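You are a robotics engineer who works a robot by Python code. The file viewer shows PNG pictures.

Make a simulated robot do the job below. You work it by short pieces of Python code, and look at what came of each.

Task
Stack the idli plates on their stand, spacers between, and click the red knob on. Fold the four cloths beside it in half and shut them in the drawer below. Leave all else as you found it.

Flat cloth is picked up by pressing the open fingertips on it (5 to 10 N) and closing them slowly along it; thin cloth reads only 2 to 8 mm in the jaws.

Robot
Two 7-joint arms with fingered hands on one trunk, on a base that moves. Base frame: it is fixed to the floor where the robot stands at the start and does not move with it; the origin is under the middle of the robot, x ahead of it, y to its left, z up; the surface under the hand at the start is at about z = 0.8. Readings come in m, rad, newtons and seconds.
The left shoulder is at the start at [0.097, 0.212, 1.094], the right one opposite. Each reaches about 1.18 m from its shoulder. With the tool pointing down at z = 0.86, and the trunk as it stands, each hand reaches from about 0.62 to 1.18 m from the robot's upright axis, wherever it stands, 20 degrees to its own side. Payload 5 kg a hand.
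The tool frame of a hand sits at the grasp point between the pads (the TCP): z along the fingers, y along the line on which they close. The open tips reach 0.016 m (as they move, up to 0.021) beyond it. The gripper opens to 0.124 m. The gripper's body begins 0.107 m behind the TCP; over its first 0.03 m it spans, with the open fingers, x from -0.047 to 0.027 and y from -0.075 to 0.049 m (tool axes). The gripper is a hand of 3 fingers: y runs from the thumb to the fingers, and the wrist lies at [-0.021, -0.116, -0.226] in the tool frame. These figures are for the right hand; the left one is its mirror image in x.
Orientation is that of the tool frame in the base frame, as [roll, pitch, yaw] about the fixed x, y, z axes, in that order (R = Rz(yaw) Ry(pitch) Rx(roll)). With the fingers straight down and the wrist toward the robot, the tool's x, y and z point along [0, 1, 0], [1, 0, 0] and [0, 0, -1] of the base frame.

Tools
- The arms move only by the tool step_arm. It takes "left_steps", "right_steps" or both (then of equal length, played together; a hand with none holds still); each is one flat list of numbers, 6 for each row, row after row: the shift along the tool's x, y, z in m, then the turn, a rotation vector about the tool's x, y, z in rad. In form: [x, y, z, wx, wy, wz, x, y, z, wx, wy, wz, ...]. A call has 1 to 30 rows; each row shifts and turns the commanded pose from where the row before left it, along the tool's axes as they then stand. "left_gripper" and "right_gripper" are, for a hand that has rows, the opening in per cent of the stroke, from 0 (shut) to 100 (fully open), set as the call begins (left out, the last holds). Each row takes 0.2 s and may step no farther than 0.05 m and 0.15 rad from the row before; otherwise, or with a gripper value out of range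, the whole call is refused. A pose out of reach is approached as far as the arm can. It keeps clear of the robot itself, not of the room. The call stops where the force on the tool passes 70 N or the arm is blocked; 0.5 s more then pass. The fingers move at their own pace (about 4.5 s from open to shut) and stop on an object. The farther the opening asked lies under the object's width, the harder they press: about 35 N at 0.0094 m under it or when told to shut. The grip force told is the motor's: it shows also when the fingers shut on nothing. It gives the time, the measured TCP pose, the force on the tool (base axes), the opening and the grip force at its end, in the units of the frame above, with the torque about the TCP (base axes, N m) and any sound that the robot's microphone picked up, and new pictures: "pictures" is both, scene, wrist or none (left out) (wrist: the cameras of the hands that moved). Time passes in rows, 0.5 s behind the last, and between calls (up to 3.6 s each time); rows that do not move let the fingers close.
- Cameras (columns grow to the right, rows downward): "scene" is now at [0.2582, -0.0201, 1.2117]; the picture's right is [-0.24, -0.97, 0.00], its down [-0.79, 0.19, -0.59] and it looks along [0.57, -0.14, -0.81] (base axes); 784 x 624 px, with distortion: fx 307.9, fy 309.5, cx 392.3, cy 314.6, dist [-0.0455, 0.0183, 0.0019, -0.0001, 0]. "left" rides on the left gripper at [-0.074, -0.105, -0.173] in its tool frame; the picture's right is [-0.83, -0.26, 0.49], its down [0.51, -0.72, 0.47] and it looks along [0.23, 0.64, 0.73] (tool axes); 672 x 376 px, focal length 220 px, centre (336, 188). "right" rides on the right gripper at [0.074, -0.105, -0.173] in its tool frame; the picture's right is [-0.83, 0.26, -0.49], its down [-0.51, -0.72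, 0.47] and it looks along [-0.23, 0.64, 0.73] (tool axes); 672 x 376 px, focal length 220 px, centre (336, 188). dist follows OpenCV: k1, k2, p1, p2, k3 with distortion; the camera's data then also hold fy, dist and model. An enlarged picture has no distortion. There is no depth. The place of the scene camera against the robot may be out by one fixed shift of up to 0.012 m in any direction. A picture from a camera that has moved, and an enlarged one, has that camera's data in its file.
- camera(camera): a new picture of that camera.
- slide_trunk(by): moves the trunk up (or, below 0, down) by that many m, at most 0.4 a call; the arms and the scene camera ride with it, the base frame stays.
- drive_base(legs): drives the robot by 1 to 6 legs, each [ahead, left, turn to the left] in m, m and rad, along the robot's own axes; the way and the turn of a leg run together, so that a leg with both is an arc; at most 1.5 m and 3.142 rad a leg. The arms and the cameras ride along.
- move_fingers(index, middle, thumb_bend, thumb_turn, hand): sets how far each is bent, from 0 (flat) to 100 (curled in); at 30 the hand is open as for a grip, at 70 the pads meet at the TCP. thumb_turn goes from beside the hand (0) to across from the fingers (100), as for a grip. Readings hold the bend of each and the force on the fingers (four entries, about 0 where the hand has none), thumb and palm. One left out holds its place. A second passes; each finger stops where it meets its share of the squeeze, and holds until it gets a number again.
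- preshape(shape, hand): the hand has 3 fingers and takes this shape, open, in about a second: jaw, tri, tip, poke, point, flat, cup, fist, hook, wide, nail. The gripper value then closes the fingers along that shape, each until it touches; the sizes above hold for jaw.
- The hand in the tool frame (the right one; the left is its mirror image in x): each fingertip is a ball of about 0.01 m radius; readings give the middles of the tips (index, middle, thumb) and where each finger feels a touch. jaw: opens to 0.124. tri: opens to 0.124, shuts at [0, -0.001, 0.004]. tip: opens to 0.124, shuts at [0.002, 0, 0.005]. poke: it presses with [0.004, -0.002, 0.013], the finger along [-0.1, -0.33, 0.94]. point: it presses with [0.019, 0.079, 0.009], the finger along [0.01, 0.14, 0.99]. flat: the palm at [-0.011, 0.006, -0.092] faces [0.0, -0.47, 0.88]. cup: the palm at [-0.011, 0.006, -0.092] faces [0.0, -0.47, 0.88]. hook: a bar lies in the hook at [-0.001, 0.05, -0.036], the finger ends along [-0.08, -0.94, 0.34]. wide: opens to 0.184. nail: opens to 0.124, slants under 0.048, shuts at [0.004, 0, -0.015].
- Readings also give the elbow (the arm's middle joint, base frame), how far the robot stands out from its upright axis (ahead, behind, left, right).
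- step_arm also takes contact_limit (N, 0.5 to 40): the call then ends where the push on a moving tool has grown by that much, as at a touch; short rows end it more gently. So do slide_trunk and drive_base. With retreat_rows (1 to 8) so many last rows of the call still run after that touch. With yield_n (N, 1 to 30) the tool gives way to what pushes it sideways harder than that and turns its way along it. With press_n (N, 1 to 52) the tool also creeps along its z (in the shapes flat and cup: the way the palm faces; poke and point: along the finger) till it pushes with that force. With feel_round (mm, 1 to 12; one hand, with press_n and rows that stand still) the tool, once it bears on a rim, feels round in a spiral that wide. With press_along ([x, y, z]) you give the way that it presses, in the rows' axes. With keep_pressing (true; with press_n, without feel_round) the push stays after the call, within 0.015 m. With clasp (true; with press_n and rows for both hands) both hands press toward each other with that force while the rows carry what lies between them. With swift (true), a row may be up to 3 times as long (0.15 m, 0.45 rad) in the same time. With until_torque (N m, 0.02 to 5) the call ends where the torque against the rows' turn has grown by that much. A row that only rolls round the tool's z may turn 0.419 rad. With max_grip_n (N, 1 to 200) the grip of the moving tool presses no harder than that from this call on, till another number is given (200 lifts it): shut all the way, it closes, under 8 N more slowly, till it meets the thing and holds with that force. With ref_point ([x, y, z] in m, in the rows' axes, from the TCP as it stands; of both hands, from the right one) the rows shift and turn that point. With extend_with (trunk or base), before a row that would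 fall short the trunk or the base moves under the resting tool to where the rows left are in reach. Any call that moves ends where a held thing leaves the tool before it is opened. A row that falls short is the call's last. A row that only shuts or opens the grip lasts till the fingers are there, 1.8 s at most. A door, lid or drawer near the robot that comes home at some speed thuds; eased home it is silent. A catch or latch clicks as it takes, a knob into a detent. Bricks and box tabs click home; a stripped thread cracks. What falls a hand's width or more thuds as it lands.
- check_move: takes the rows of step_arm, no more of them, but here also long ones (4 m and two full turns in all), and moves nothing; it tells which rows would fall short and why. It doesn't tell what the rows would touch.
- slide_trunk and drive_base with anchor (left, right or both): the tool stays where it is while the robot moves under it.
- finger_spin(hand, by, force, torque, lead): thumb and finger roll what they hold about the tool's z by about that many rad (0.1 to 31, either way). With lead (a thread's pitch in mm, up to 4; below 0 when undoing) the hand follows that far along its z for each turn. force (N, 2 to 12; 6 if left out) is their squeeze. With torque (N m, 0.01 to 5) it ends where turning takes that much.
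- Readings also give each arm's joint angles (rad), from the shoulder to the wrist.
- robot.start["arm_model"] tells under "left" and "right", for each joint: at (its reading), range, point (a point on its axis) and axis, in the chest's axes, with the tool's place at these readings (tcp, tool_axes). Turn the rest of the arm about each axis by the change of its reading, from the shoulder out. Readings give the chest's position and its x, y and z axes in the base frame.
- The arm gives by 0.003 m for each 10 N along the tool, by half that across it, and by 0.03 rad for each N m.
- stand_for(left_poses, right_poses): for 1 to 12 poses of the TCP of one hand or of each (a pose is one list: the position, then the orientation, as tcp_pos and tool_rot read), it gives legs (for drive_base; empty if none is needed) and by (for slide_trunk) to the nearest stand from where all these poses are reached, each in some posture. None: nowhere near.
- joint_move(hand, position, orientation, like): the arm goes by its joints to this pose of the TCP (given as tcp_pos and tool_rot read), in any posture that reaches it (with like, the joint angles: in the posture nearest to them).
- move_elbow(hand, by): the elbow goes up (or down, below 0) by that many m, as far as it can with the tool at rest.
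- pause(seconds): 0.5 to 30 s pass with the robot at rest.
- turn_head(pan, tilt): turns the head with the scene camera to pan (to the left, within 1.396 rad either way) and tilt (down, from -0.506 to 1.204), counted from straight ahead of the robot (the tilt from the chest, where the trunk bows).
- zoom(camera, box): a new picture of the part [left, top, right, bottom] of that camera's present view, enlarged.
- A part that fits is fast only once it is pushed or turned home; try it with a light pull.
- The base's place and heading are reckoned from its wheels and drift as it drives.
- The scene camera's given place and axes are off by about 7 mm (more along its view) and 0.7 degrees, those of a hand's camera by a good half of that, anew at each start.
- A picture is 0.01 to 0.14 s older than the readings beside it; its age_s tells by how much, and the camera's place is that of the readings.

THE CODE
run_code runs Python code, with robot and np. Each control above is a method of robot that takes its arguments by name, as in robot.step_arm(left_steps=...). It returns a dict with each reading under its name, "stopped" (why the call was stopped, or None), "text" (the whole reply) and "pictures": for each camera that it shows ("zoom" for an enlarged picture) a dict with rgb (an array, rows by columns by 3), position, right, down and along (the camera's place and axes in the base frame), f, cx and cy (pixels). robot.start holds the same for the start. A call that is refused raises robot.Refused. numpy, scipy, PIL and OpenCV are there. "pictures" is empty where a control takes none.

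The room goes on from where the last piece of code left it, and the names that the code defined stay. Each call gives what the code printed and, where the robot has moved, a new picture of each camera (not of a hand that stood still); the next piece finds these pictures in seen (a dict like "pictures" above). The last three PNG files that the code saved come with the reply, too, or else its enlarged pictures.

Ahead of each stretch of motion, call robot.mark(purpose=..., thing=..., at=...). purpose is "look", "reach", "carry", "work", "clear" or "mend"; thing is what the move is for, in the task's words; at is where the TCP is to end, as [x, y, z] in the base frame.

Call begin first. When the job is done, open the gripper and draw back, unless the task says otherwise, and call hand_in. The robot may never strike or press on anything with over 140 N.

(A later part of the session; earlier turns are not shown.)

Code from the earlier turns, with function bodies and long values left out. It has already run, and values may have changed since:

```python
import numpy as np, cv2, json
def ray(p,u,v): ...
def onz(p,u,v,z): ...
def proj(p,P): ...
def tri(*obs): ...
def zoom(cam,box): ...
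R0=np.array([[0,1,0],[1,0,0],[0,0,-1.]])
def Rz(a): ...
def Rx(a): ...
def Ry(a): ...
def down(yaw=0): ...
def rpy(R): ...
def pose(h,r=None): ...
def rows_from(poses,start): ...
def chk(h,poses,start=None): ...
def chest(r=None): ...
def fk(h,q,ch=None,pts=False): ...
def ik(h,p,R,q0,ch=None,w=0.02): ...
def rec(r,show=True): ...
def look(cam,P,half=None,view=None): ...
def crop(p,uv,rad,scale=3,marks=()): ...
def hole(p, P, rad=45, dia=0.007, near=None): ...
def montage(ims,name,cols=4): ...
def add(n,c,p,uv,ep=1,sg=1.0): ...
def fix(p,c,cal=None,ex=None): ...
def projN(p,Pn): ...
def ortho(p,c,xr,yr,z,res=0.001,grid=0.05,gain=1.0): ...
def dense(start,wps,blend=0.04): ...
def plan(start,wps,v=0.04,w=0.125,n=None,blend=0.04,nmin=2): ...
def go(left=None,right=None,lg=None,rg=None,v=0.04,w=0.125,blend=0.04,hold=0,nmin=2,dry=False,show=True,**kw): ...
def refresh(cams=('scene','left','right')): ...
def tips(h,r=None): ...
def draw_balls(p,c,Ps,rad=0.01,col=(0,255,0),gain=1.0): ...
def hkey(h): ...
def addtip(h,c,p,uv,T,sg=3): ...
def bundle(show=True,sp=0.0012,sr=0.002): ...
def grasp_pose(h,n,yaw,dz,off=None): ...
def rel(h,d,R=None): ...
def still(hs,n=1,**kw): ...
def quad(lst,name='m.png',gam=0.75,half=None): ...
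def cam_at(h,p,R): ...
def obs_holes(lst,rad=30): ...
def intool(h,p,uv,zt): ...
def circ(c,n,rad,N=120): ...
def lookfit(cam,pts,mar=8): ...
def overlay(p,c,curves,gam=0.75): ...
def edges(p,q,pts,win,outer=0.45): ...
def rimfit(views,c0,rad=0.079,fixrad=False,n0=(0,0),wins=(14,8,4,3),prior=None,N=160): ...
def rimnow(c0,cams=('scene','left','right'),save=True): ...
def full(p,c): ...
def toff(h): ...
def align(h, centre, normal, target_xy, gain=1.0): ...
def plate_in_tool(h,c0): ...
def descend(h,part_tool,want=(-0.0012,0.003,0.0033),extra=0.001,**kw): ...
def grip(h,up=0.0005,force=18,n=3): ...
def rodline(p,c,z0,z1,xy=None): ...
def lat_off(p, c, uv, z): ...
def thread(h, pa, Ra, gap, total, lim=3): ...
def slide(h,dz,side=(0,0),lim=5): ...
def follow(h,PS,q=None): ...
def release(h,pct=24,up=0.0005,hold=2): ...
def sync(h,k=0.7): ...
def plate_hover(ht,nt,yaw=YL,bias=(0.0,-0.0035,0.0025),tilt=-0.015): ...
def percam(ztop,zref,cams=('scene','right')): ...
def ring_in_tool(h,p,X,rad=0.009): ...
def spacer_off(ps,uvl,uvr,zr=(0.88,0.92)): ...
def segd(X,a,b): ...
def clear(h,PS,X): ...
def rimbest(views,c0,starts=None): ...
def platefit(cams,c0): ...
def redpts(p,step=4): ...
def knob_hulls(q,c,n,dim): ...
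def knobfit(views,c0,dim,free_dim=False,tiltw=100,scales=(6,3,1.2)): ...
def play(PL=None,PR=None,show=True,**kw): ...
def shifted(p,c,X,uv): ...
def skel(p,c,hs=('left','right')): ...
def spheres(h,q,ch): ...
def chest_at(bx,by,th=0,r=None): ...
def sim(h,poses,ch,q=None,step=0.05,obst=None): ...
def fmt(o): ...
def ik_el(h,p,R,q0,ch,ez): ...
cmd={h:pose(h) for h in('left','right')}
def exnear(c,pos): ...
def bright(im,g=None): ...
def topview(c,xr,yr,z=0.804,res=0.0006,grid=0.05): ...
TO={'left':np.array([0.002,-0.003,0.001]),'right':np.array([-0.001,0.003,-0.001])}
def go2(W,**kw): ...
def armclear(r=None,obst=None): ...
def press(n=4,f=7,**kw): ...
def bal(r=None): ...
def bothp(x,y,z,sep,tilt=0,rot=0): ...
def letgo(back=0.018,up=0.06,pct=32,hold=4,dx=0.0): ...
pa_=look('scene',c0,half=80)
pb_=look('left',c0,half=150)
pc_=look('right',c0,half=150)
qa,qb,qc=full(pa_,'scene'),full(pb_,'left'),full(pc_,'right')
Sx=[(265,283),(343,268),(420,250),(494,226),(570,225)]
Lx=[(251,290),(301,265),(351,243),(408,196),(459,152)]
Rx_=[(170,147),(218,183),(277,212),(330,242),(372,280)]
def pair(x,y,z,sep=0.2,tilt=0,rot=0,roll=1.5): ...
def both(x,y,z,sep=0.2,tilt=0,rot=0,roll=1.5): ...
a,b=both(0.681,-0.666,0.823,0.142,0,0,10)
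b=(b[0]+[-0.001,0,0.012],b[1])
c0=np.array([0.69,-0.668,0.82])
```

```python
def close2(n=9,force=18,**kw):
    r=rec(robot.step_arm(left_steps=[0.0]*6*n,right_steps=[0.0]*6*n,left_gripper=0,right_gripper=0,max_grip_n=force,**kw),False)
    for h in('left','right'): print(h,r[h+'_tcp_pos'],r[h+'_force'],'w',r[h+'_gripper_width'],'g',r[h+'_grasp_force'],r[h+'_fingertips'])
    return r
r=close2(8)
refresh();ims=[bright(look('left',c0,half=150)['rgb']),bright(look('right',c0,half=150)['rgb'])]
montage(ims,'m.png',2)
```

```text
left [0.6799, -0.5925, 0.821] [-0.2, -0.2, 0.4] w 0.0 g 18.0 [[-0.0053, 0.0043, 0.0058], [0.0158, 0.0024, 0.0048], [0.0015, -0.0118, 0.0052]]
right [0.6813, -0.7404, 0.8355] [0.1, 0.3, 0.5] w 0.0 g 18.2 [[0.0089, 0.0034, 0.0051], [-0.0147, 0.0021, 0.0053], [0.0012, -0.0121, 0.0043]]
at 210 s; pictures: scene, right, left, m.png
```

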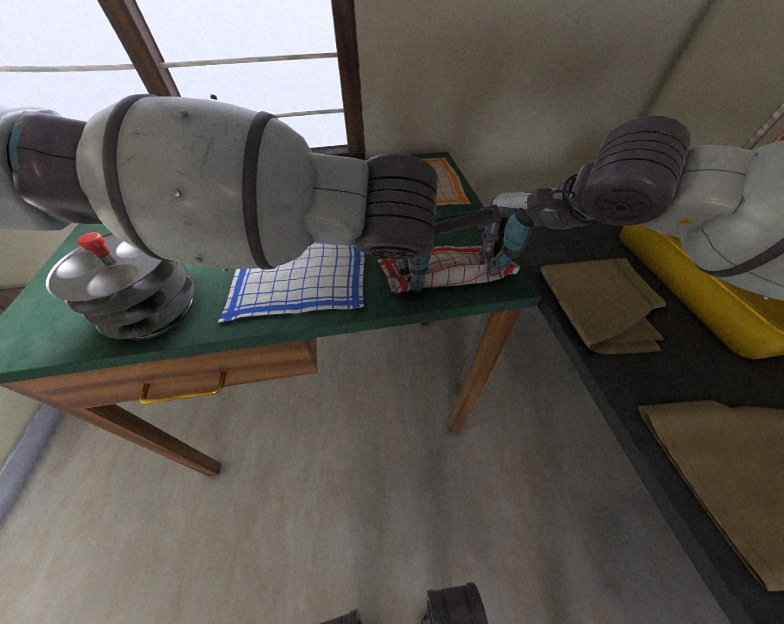

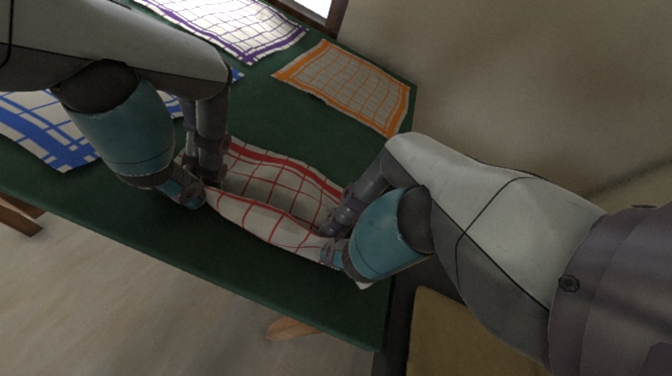

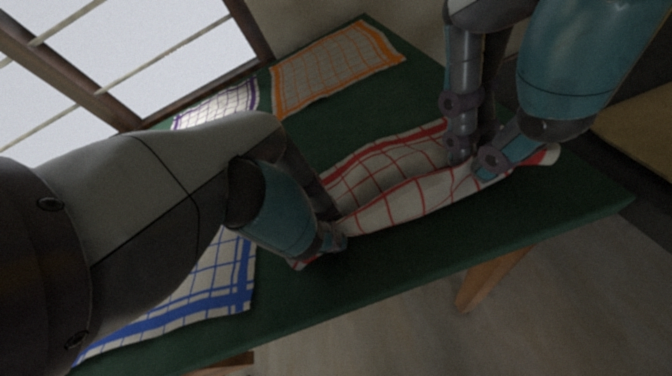

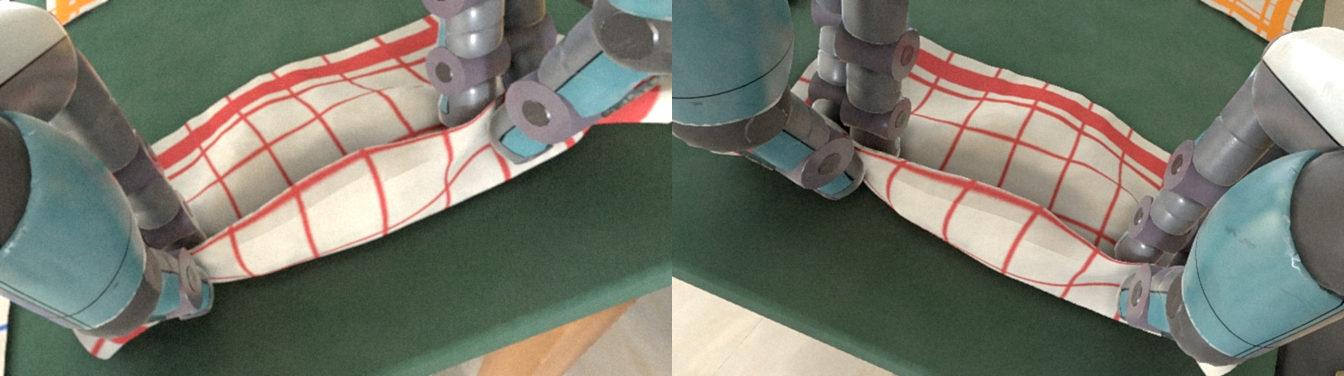

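```python
W=[both(0.72,-0.666,0.90,0.143,0,0,10),both(0.785,-0.666,0.955,0.144,0,0,10)]
r=go2(W,v=0.02);sync('left');sync('right')
refresh();c0=np.array([0.785,-0.668,0.89])
pa_=look('scene',c0,half=90);pb_=look('left',c0,half=170);pc_=look('right',c0,half=170)
montage([bright(pa_['rgb'])[100:560],bright(pb_['rgb']),bright(pc_['rgb'])],'m.png',2)
```

```text
t 212.7 stopped: None
left [0.7834, -0.5911, 0.9536] [3.136, 0.173, 1.572] F [-0.4, -0.6, -0.1] M [-0.01, -0.06, 0.02] w 0.0 g 18.6 ff [0.1, 0.0, 0.0, 0.0, 0.1, 0.0]
right [0.7866, -0.741, 0.9558] [3.138, -0.176, 1.575] F [-0.1, 0.9, 0.0] M [-0.05, -0.02, -0.04] w 0.0 g 17.7 ff [0.0, 0.0, 0.1, 0.1, 0.0, 0.1]
{"left joints allow a turn about the tool's z of": [4.014, -1.745], "right joints allow a turn about the tool's z of": [5.585, -0.524], 'robot x, y, heading': [0.043, -0.4643, 0.004], 'chest position': [0.1237, -0.4648, 1.1061]}
  left rows 11 err [ 0.0004 -0.0001 -0.0004] [ 0.0015 -0.0055  0.0022] q [2.393, 0.403, -1.63, 1.88, 1.103, -1.339, 1.613] elbow [0.5841, -0.0959, 1.182]
  right rows 11 err [ 0.0006  0.     -0.0002] [ 0.0015 -0.0035  0.0036] q [1.759, 1.096, -0.853, 2.025, -1.986, 1.388, -2.271] elbow [0.3729, -1.089, 1.0131]
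at 213 s; pictures: scene, right, left, m.png
```

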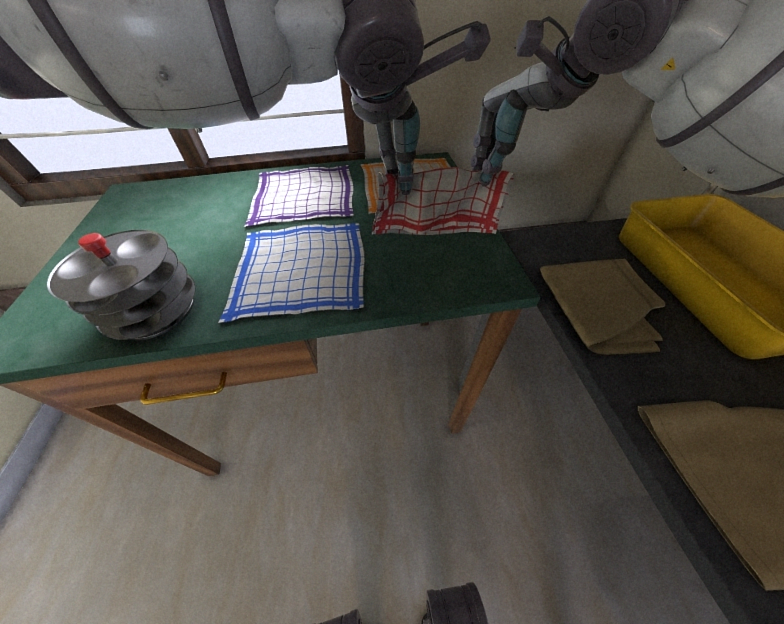

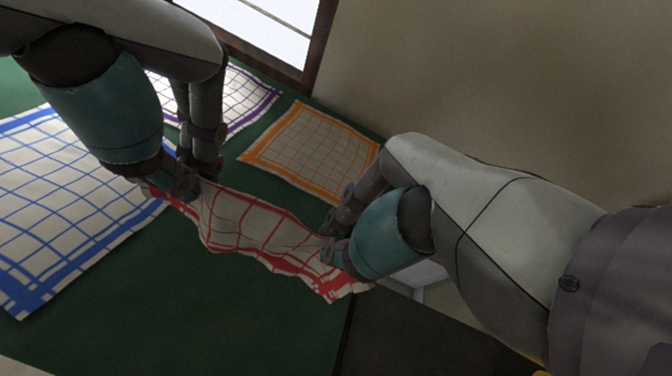

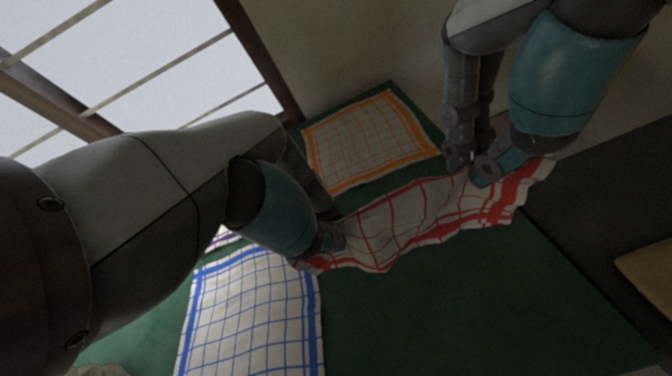

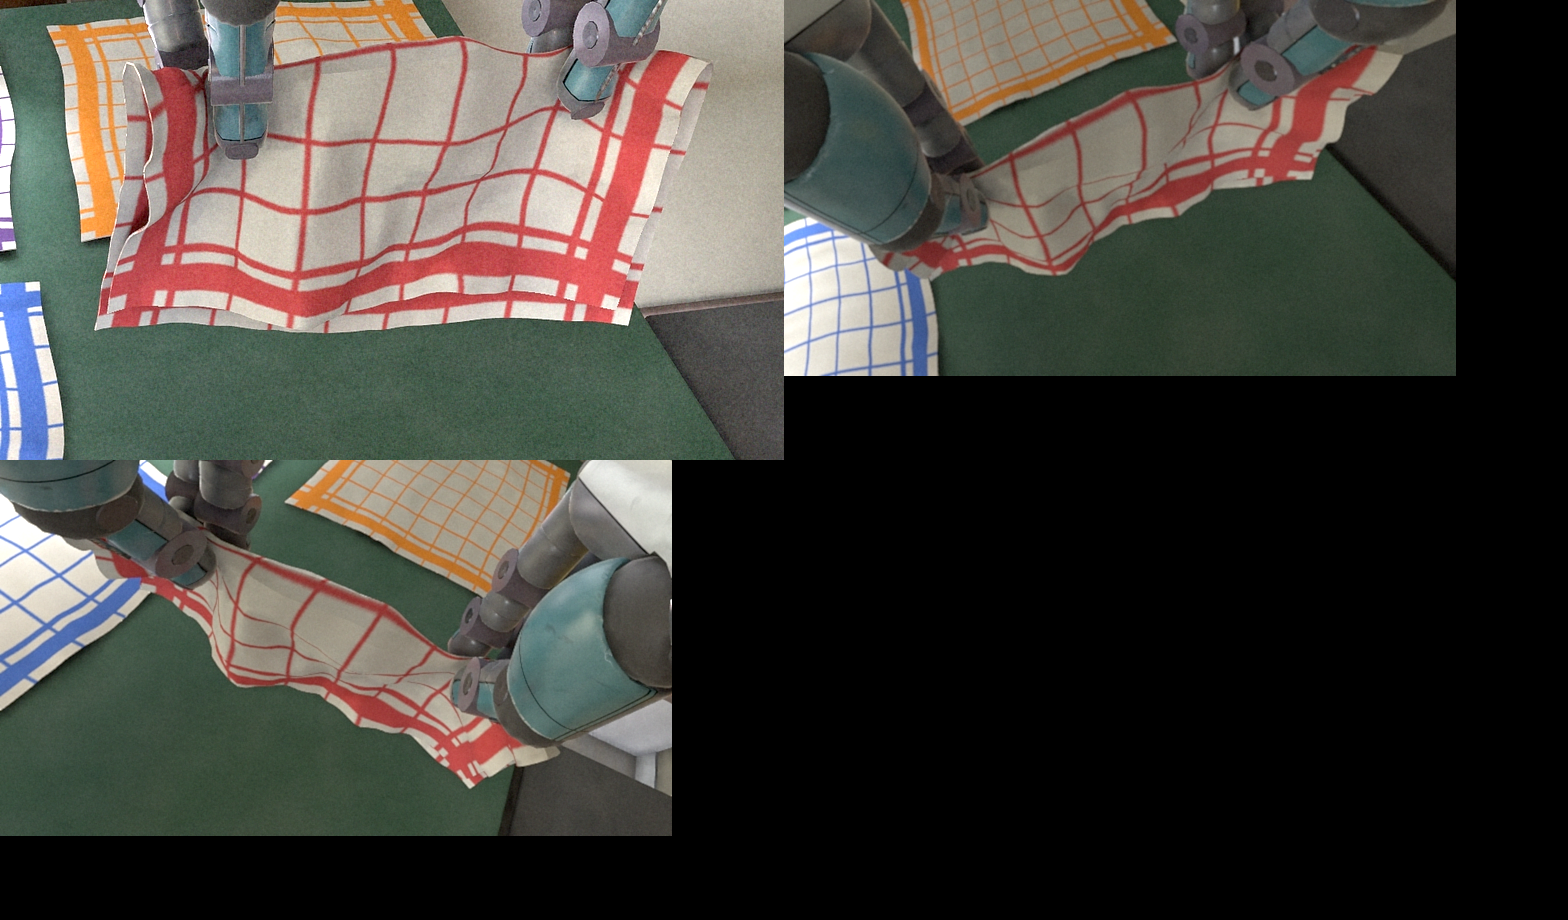

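```python
S_=0.144;yc=-0.666
W=[both(0.86,yc,0.935,S_,25,0,10)]
W2=[both(0.81,yc,0.90,S_,27,0,10),both(0.765,yc,0.868,S_,30,0,10),both(0.72,yc,0.833,S_,30,0,10)]
go2(W+W2,dry=True,v=0.018,blend=0.02)
r=go2(W,v=0.025,show=False)
r=go2(W2,v=0.016,blend=0.02);print(armclear())
refresh();c0=np.array([0.76,-0.668,0.81])
pa_=look('scene',c0,half=90);pb_=look('left',c0,half=170);pc_=look('right',c0,half=170)
montage([bright(pa_['rgb'])[100:560],bright(pb_['rgb']),bright(pc_['rgb'])],'m.png',2)
```

```text
16 ['every row is in reach', 'left fingertips at the last pose, as now bent (base frame): [[0.725, -0.597, 0.831], [0.724, -0.576, 0.826], [0.711, -0.59, 0.821]]']
t 217.9 stopped: None
left [0.7188, -0.5911, 0.8316] [2.612, 0.146, 1.484] F [0.1, -2.2, 0.2] M [-0.01, 0.08, 0.02] w 0.0 g 18.2 ff [0.1, 0.0, 0.0, 0.0, 0.0, 0.0]
right [0.7204, -0.741, 0.8349] [2.618, -0.156, 1.659] F [-0.1, 2.4, 0.3] M [-0.03, 0.04, -0.04] w 0.0 g 18.0 ff [0.1, 0.0, 0.1, 0.0, 0.1, 0.0]
{"left joints allow a turn about the tool's z of": [6.283, -1.047], "right joints allow a turn about the tool's z of": [0.175, -0.698], 'robot x, y, heading': [0.043, -0.4644, 0.004], 'chest position': [0.1238, -0.4649, 1.1066]}
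  left rows 13 err [ 0.0008 -0.0001 -0.0004] [0.005  0.0002 0.001 ] q [2.196, 0.358, -1.897, 2.203, 0.22, -1.602, 2.026] elbow [0.5977, -0.1152, 1.0839]
  right rows 13 err [-0.0006  0.      0.0009] [0.0044 0.007  0.0013] q [0.761, 1.18, -0.319, 2.375, -2.845, 0.895, -1.997] elbow [0.2031, -1.1138, 0.909]
{'left': np.float64(0.086), 'right': np.float64(0.492)}
at 218 s; pictures: scene, right, left, m.png
```

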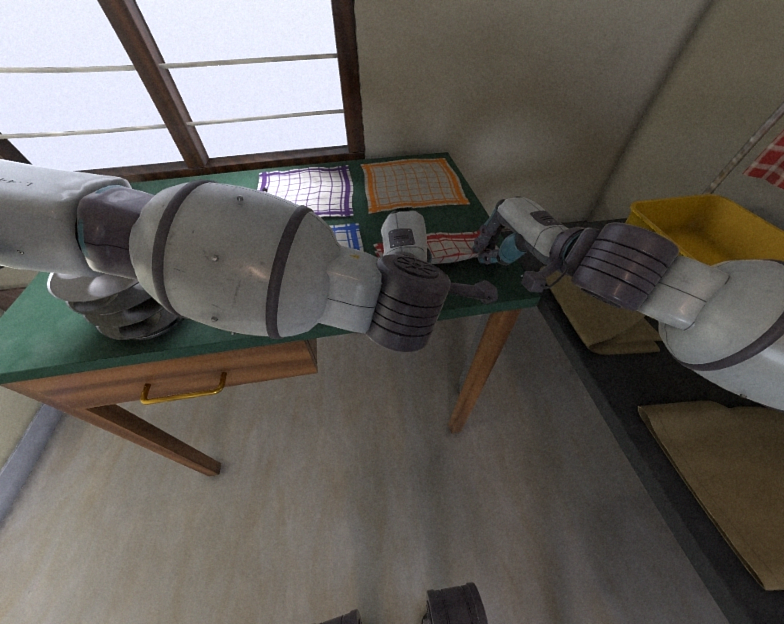

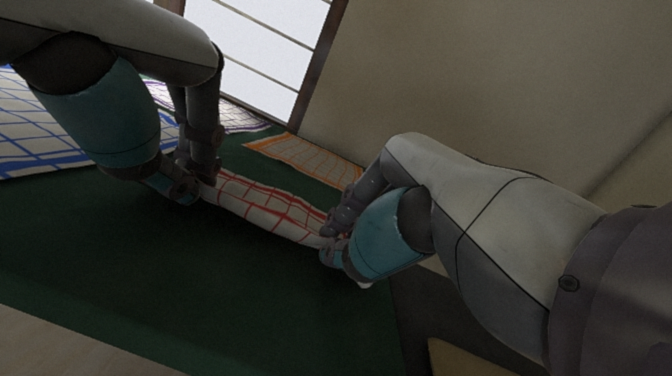

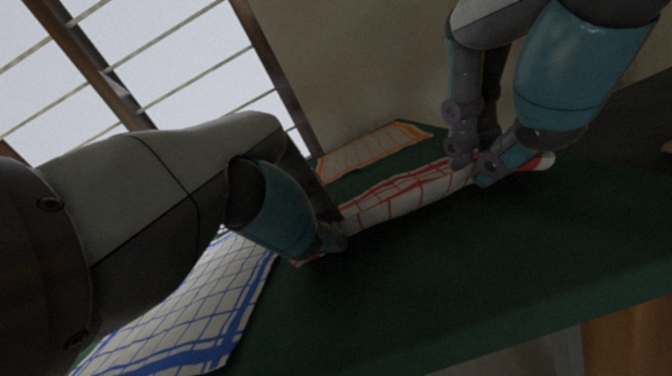

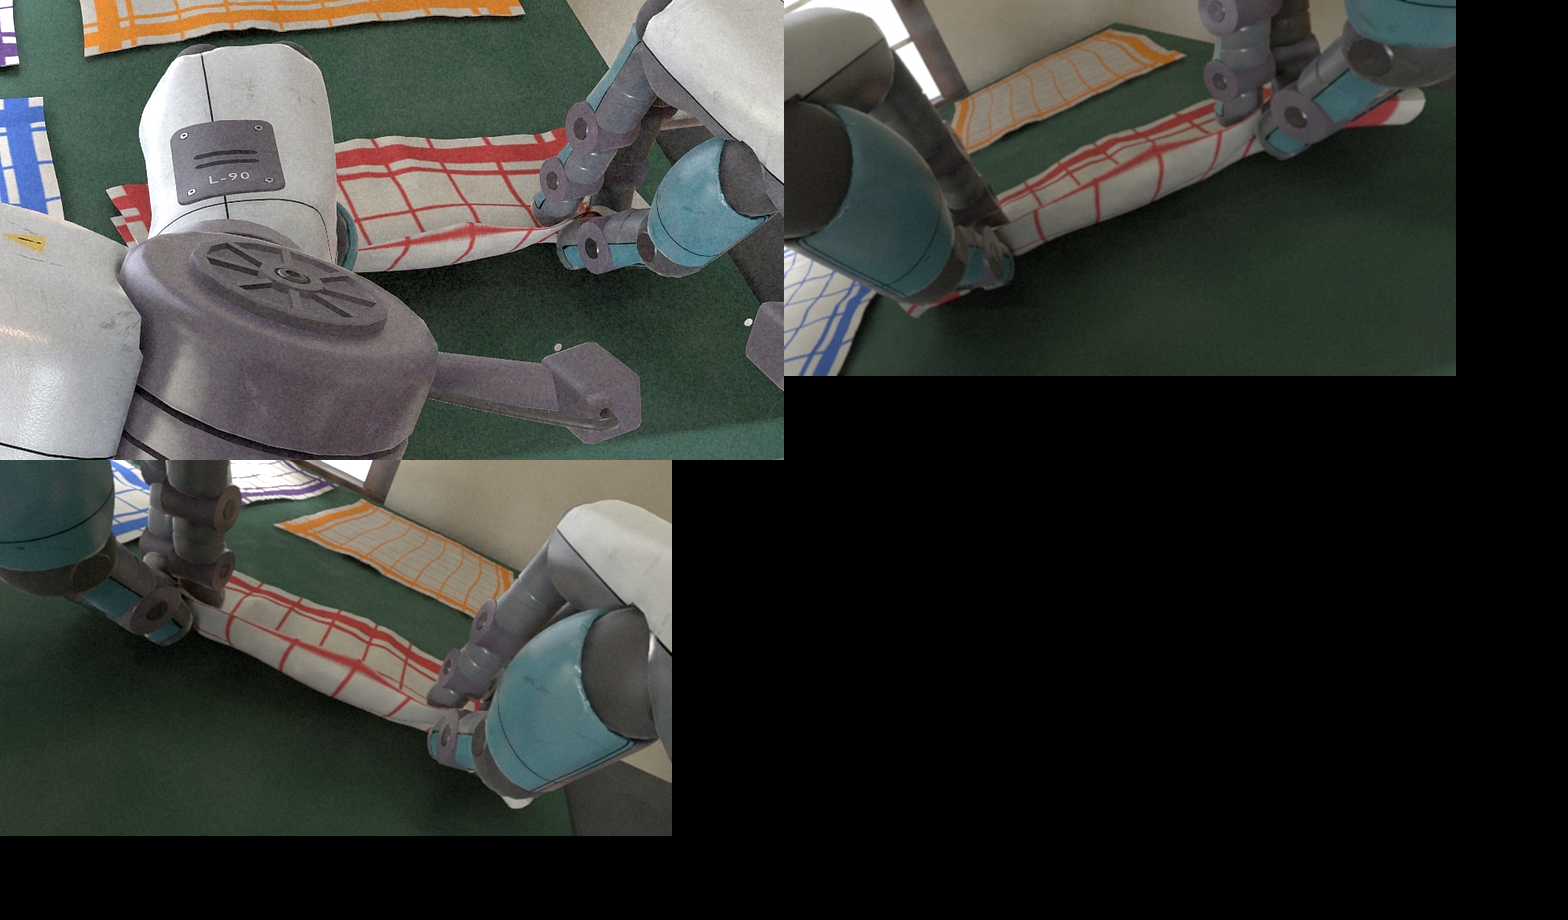

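```python
robot.mark(purpose='clear',thing='red cloth',at=[0.72,-0.57,0.90])
def letgo(back=0.028,up=0.065,pct=26,hold=3,end=None):
    PS={}
    for i,h in enumerate(('left','right')):
        p,R=cmd[h];PS[h]=[(p+[-0.001*k,0,0.0015*k],R) for k in range(1,hold+1)]
        e=end[i] if end else (p+[-back*0.5,0,up],Ry(15)@R)
        PS[h]+=plan(PS[h][-1],[(p+[-back,0,0.014],Ry(3)@R),(p+[-back,0,0.04],Ry(9)@R),e],n=9,blend=0.012)
    return play(PS['left'],PS['right'],left_gripper=pct,right_gripper=pct)
r=letgo(end=both(0.73,yc,0.91,0.18,10,0,5));sync('left');sync('right')
refresh()
pa_=look('scene',c0,half=90);pb_=look('left',c0,half=150);pc_=look('right',c0,half=150)
montage([bright(pa_['rgb'])[100:560],bright(pb_['rgb']),bright(pc_['rgb'])],'m.png',2)
```

```text
t 220.8 stopped: None
left [0.7279, -0.5731, 0.9085] [2.972, 0.086, 1.553] F [-0.4, 0.2, 0.0] M [-0.04, -0.03, -0.01] w 0.0322 g 0.1 ff [0.0, 0.0, 0.0, 0.1, 0.0, 0.1]
right [0.7306, -0.759, 0.9103] [2.968, -0.084, 1.589] F [-0.6, 0.0, -0.2] M [-0.03, -0.1, -0.01] w 0.0342 g 0.0 ff [0.0, 0.1, 0.0, 0.1, 0.1, 0.0]
{"left joints allow a turn about the tool's z of": [4.363, -1.396], "right joints allow a turn about the tool's z of": [5.411, -0.524], 'robot x, y, heading': [0.0429, -0.4644, 0.004], 'chest position': [0.1239, -0.4653, 1.1061]}
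  left err [-0.0001 -0.0001 -0.0005] [ 0.      0.0056 -0.0031] q [2.327, 0.415, -1.67, 2.107, 0.831, -1.508, 1.768] elbow [0.587, -0.0911, 1.15]
  right err [-0.0004  0.     -0.0007] [-0.002   0.0016  0.0031] q [1.276, 1.127, -0.456, 2.271, -2.271, 1.377, -2.274] elbow [0.302, -1.1012, 0.94]
at 221 s; pictures: scene, right, left, m.png
```

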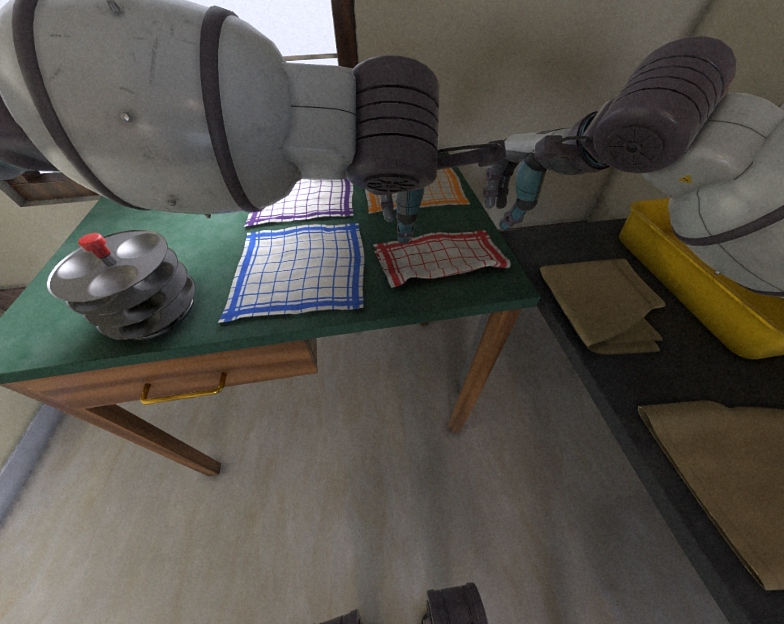

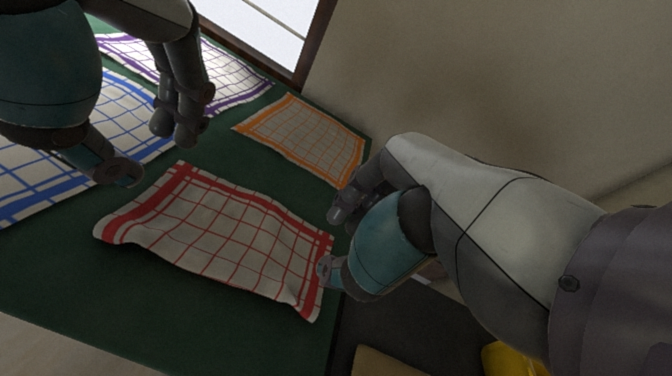

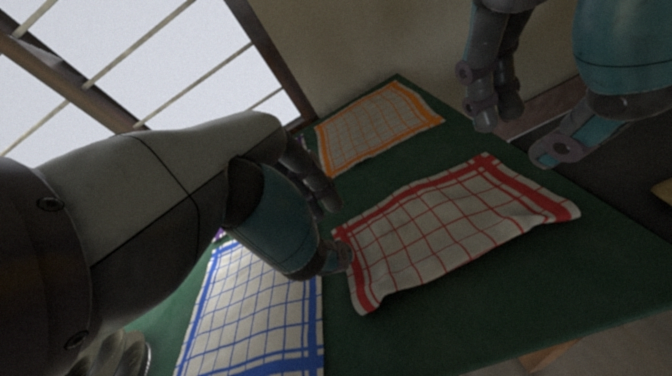

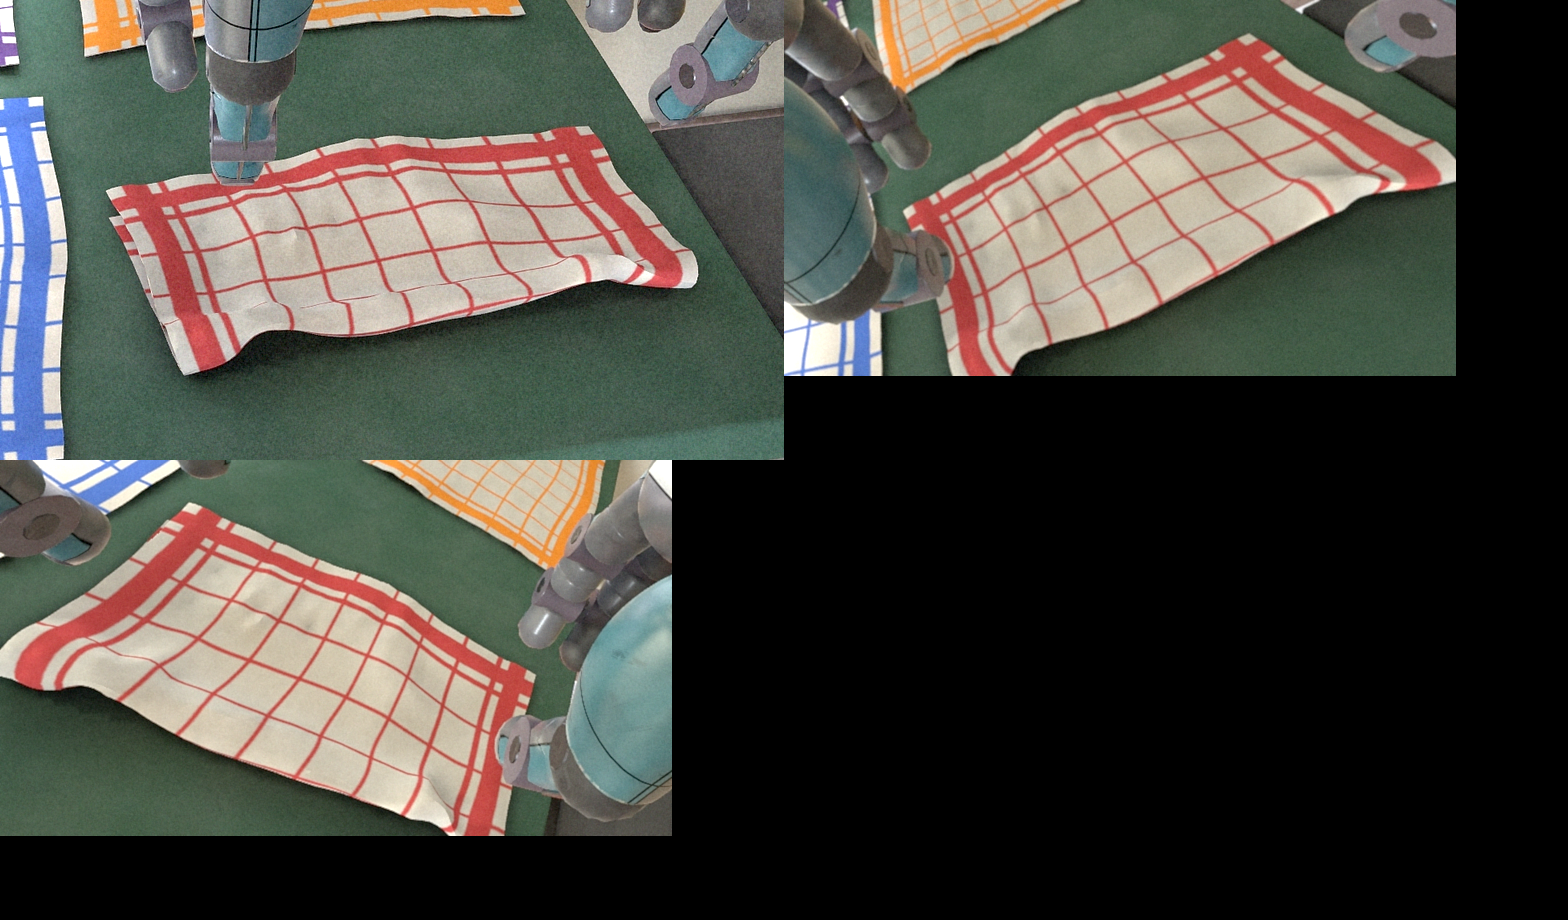

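```python
def simW(W,q=None,ch=None,step=0.05):
    out={}
    for i,h in enumerate(('left','right')):
        o=sim(h,[w[i] for w in W],ch or chest(),None if q is None else q[h],step);out[h]=o[-1]['q'];print(h,fmt(o))
    return out
cx,cy,rot=1.05,-0.673,-2.7
W=[both(cx,cy,0.86,rot=rot),both(cx,cy,0.816,rot=rot),both(cx+0.005,cy,0.945,tilt=20),both(cx-0.15,cy,0.833,tilt=30)]
simW(W);go2(W[:2],dry=True)
```

```text
left c0.11 e0.000 m0.52(j2) el[ 0.62 -0.23  1.1 ] | c0.10 e0.000 m0.51(j2) el[ 0.62 -0.23  1.08] | c0.11 e0.000 m0.62(j2) el[ 0.61 -0.18  1.13] | c0.07 e0.000 m0.65(j6) el[ 0.6  -0.12  1.06]
right c0.49 e0.000 m0.26(j7) el[ 0.53 -0.92  0.94] | c0.52 e0.000 m0.27(j7) el[ 0.52 -0.92  0.92] | c0.52 e0.000 m0.32(j7) el[ 0.5  -0.95  0.93] | c0.47 e0.000 m0.07(j5) el[ 0.33 -1.04  0.85]
11 ['every row is in reach', 'left fingertips at the last pose, as now bent (base frame): [[1.079, -0.579, 0.811], [1.08, -0.555, 0.811], [1.027, -0.568, 0.812]]']
at 221 s; pictures: scene
```

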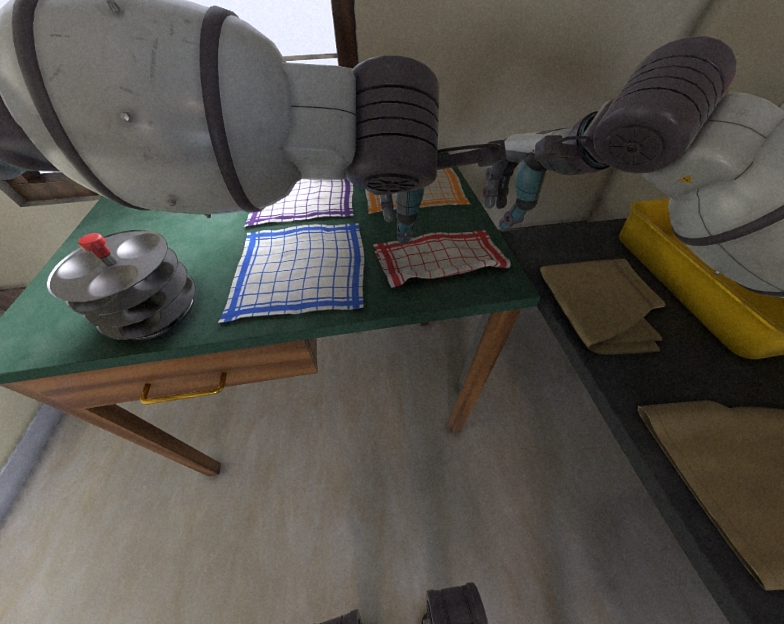

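```python
robot.mark(purpose='reach',thing='orange cloth',at=W[1][0][0].tolist())
r=rec(robot.move_elbow(hand='right',by=0.17),False);print(r['right_joint angles'],r['right_elbow'],r['stopped']);sync('right',1)
simW(W)
W1=[both(cx-0.06,cy,0.885,rot=rot,roll=1.0),both(cx,cy,0.842,rot=rot,roll=1.0)]
r=go2(W1,lg=45,rg=45,v=0.03);sync('left');sync('right');print(armclear())
refresh();montage([topview(c,(0.89,1.22),(-0.85,-0.52),z=0.803,res=0.00066) for c in('scene','left','right')],'m.png',3)
```

```text
[2.25, 1.344, -1.588, 2.272, -2.21, 1.07, -2.014] [0.2861, -1.1341, 1.1001] None
left c0.11 e0.000 m0.52(j2) el[ 0.62 -0.23  1.1 ] | c0.10 e0.000 m0.51(j2) el[ 0.62 -0.23  1.08] | c0.11 e0.000 m0.62(j2) el[ 0.61 -0.18  1.13] | c0.07 e0.000 m0.64(j6) el[ 0.6  -0.12  1.06]
right c0.49 e0.000 m0.50(j7) el[ 0.52 -0.97  1.09] | c0.52 e0.000 m0.53(j7) el[ 0.52 -0.97  1.08] | c0.52 e0.000 m0.64(j5) el[ 0.48 -1.01  1.1 ] | c0.47 e0.000 m0.00(j5) el[ 0.36 -1.1   1.01]
t 226.9 stopped: None
left [1.0533, -0.5689, 0.8417] [-3.141, 0.014, 1.525] F [-0.2, -0.1, 0.2] M [0.0, -0.01, 0.01] w 0.0535 g 0.0 ff [0.0, 0.0, 0.1, 0.1, 0.0, 0.1]
right [1.0464, -0.7778, 0.8422] [-3.138, -0.014, 1.518] F [-0.2, 0.2, 0.0] M [-0.05, -0.04, -0.02] w 0.0549 g 0.0 ff [0.0, 0.0, 0.0, 0.0, 0.0, 0.0]
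{"left joints allow a turn about the tool's z of": [1.222, -1.047], "right joints allow a turn about the tool's z of": [1.396, -0.175], 'robot x, y, heading': [0.0429, -0.4643, 0.004], 'chest position': [0.124, -0.4651, 1.1063]}
  left rows 14 err [0.0006 0.0012 0.0007] [0.0035 0.0004 0.0013] q [2.199, 0.11, -1.653, 0.958, 1.119, -1.072, 0.948] elbow [0.6191, -0.234, 1.0941]
  right rows 14 err [ 0.0001 -0.0019 -0.0008] [-0.0033  0.0038 -0.0056] q [2.197, 0.731, -1.639, 1.208, -1.911, 0.963, -2.48] elbow [0.5221, -0.9682, 1.093]
{'left': np.float64(0.112), 'right': np.float64(0.518)}
at 227 s; pictures: scene, right, left, m.png
```

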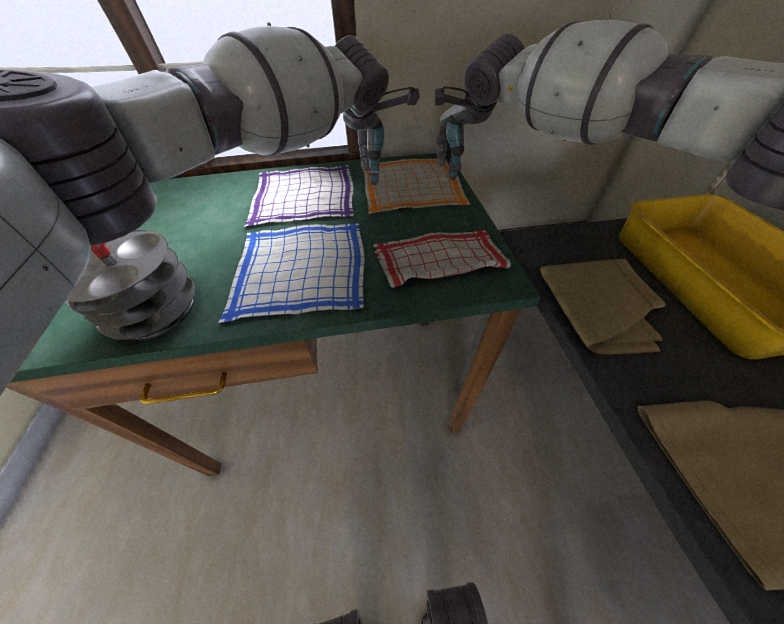

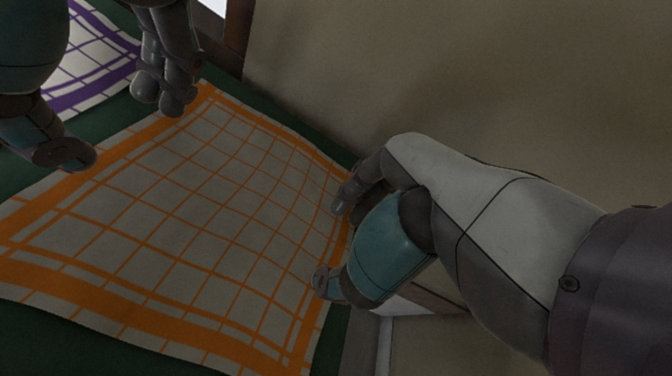

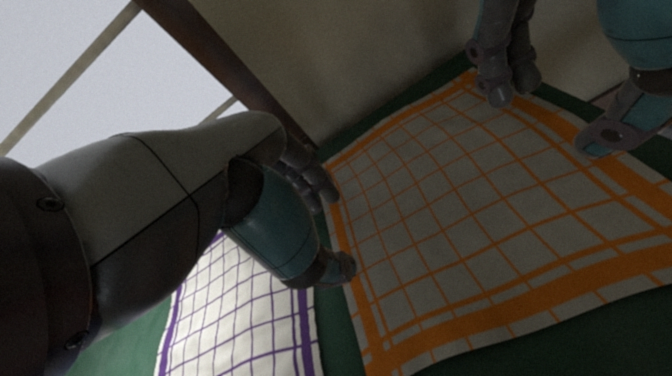

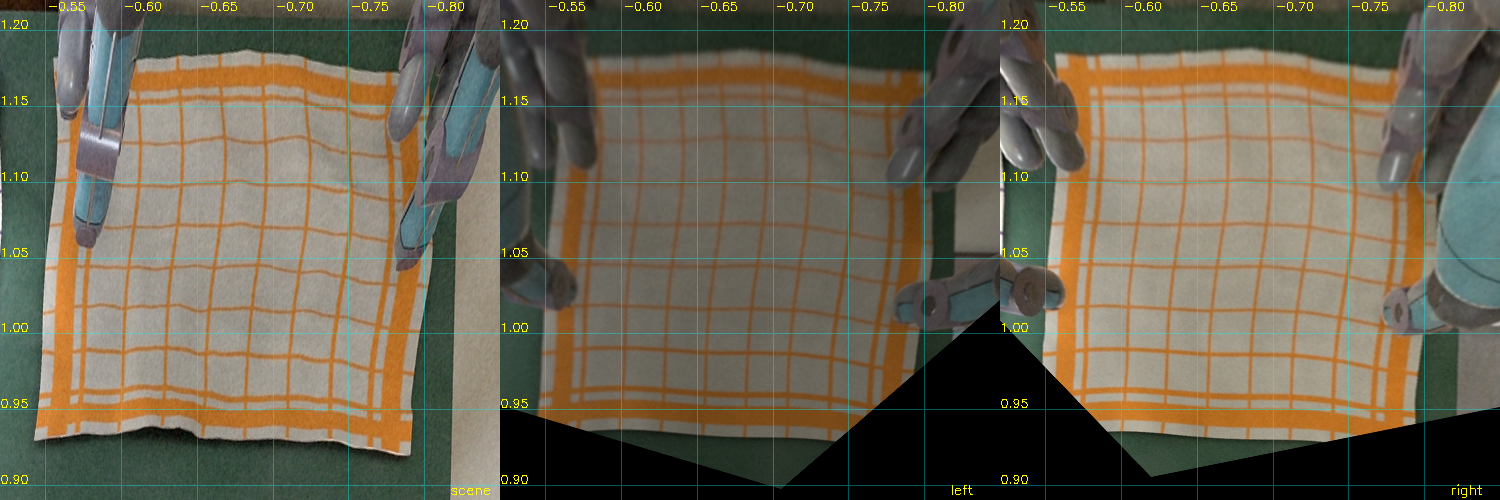

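```python
def setdown(cx,cy,rot,sep=0.196,z=0.8185,roll=0.8,f=8):
    W=[both(cx,cy,z+0.01,sep,0,rot,roll),both(cx,cy,z,sep,0,rot,roll)]
    r=go2(W,v=0.01,show=False)
    r=rec(robot.step_arm(left_steps=[0.0]*6*4,right_steps=[0.0]*6*4,press_n=f),False)
    rep2(r);return r
def rep2(r):
    b=bal(r)
    for h in('left','right'): print(h,r[h+'_tcp_pos'],r[h+'_tool_rot'],'F',r[h+'_force'],'cop',b[h],'w',r[h+'_gripper_width'],'g',r[h+'_grasp_force'],'ff',r[h+'_finger forces'],'tips',r[h+'_fingertips'])
cx,cy=1.052,-0.677
r=setdown(cx,cy,rot)
```

```text
left [1.0546, -0.5762, 0.8138] [3.14, 0.014, 1.525] F [0.4, -0.3, 7.9] cop -0.0176 w 0.0554 g 0.0 ff [0.0, 0.0, 0.0, 0.1, 2.5, 0.1] tips [[-0.0089, 0.037, 0.006], [0.015, 0.0378, 0.0048], [0.0004, -0.0379, 0.0028]]
right [1.0482, -0.778, 0.8188] [3.136, -0.014, 1.524] F [1.1, -1.3, 7.6] cop 0.0216 w 0.0543 g 0.2 ff [1.2, 2.3, 0.0, 0.0, 0.8, 0.1] tips [[0.0077, 0.0381, 0.0052], [-0.0155, 0.0388, 0.0052], [0.0001, -0.0381, 0.0037]]
at 230 s; pictures: scene, right, left
```

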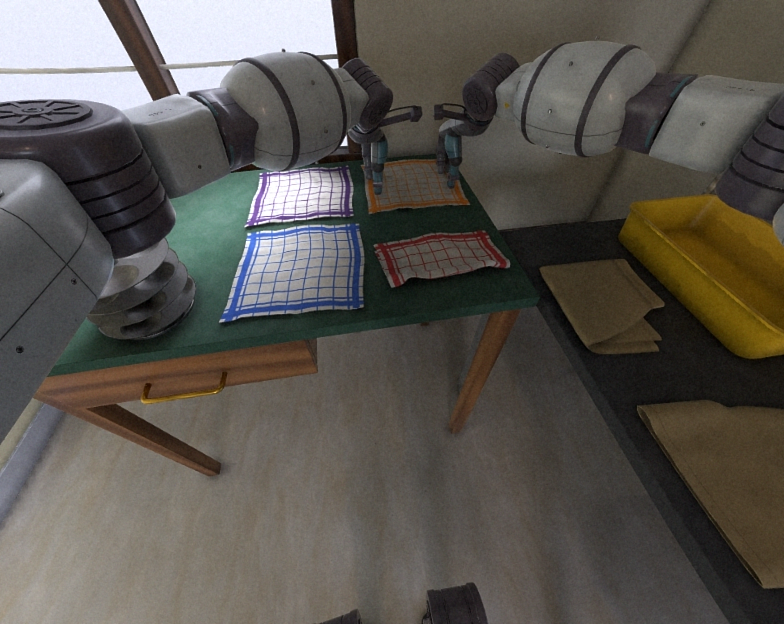

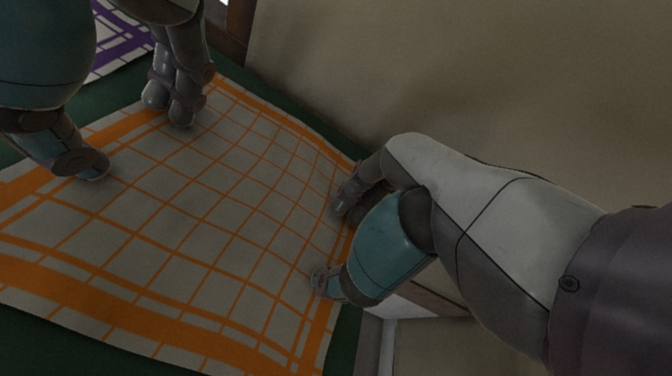

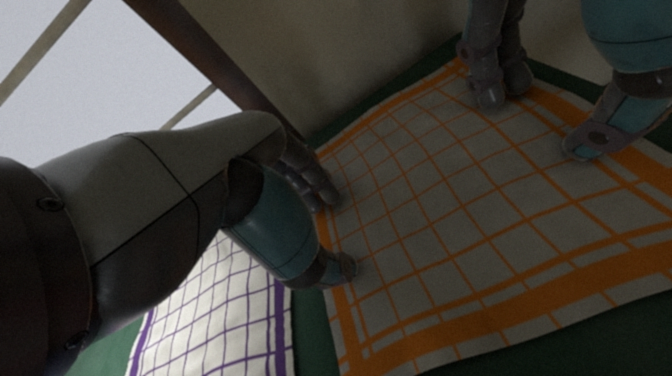

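```python
robot.mark(purpose='work',thing='orange cloth',at=[0.90,-0.58,0.833])
def pinch(al=0,ar=0,n=10,f=8):
    r=rec(robot.step_arm(left_steps=[0,0,0,al,0,0]+[0.0]*6*(n-1),right_steps=[0,0,0,ar,0,0]+[0.0]*6*(n-1),press_n=f,left_gripper=0,right_gripper=0,max_grip_n=7),False)
    rep2(r);return r
def see2(c0,hs=70,hh=150):
    refresh();c0=np.array(c0,float);ps=[look('scene',c0,half=hs),look('left',c0,half=hh),look('right',c0,half=hh)]
    montage([bright(ps[1]['rgb']),bright(ps[2]['rgb']),bright(ps[0]['rgb'])[127:503,56:728]],'m.png',2);return ps
r=pinch(0.002,-0.003)
ps=see2([cx,cy,0.81],60,170)
```

```text
left [1.0526, -0.5762, 0.8142] [-3.14, 0.016, 1.525] F [-4.1, 0.4, 8.9] cop -0.0249 w 0.0227 g 0.1 ff [0.1, 0.0, 0.0, 0.0, 4.4, 0.0] tips [[-0.0087, 0.0286, 0.0051], [0.0148, 0.0124, 0.0058], [0.001, -0.0242, 0.004]]
right [1.048, -0.7775, 0.8192] [3.136, -0.018, 1.526] F [2.2, -0.2, 7.2] cop 0.0199 w 0.0034 g 0.0 ff [0.2, 0.1, 0.0, 0.1, 0.0, 0.1] tips [[0.008, 0.0128, 0.0071], [-0.0142, 0.0186, 0.0048], [0.0006, -0.0074, 0.0043]]
at 232 s; pictures: scene, right, left, m.png
```

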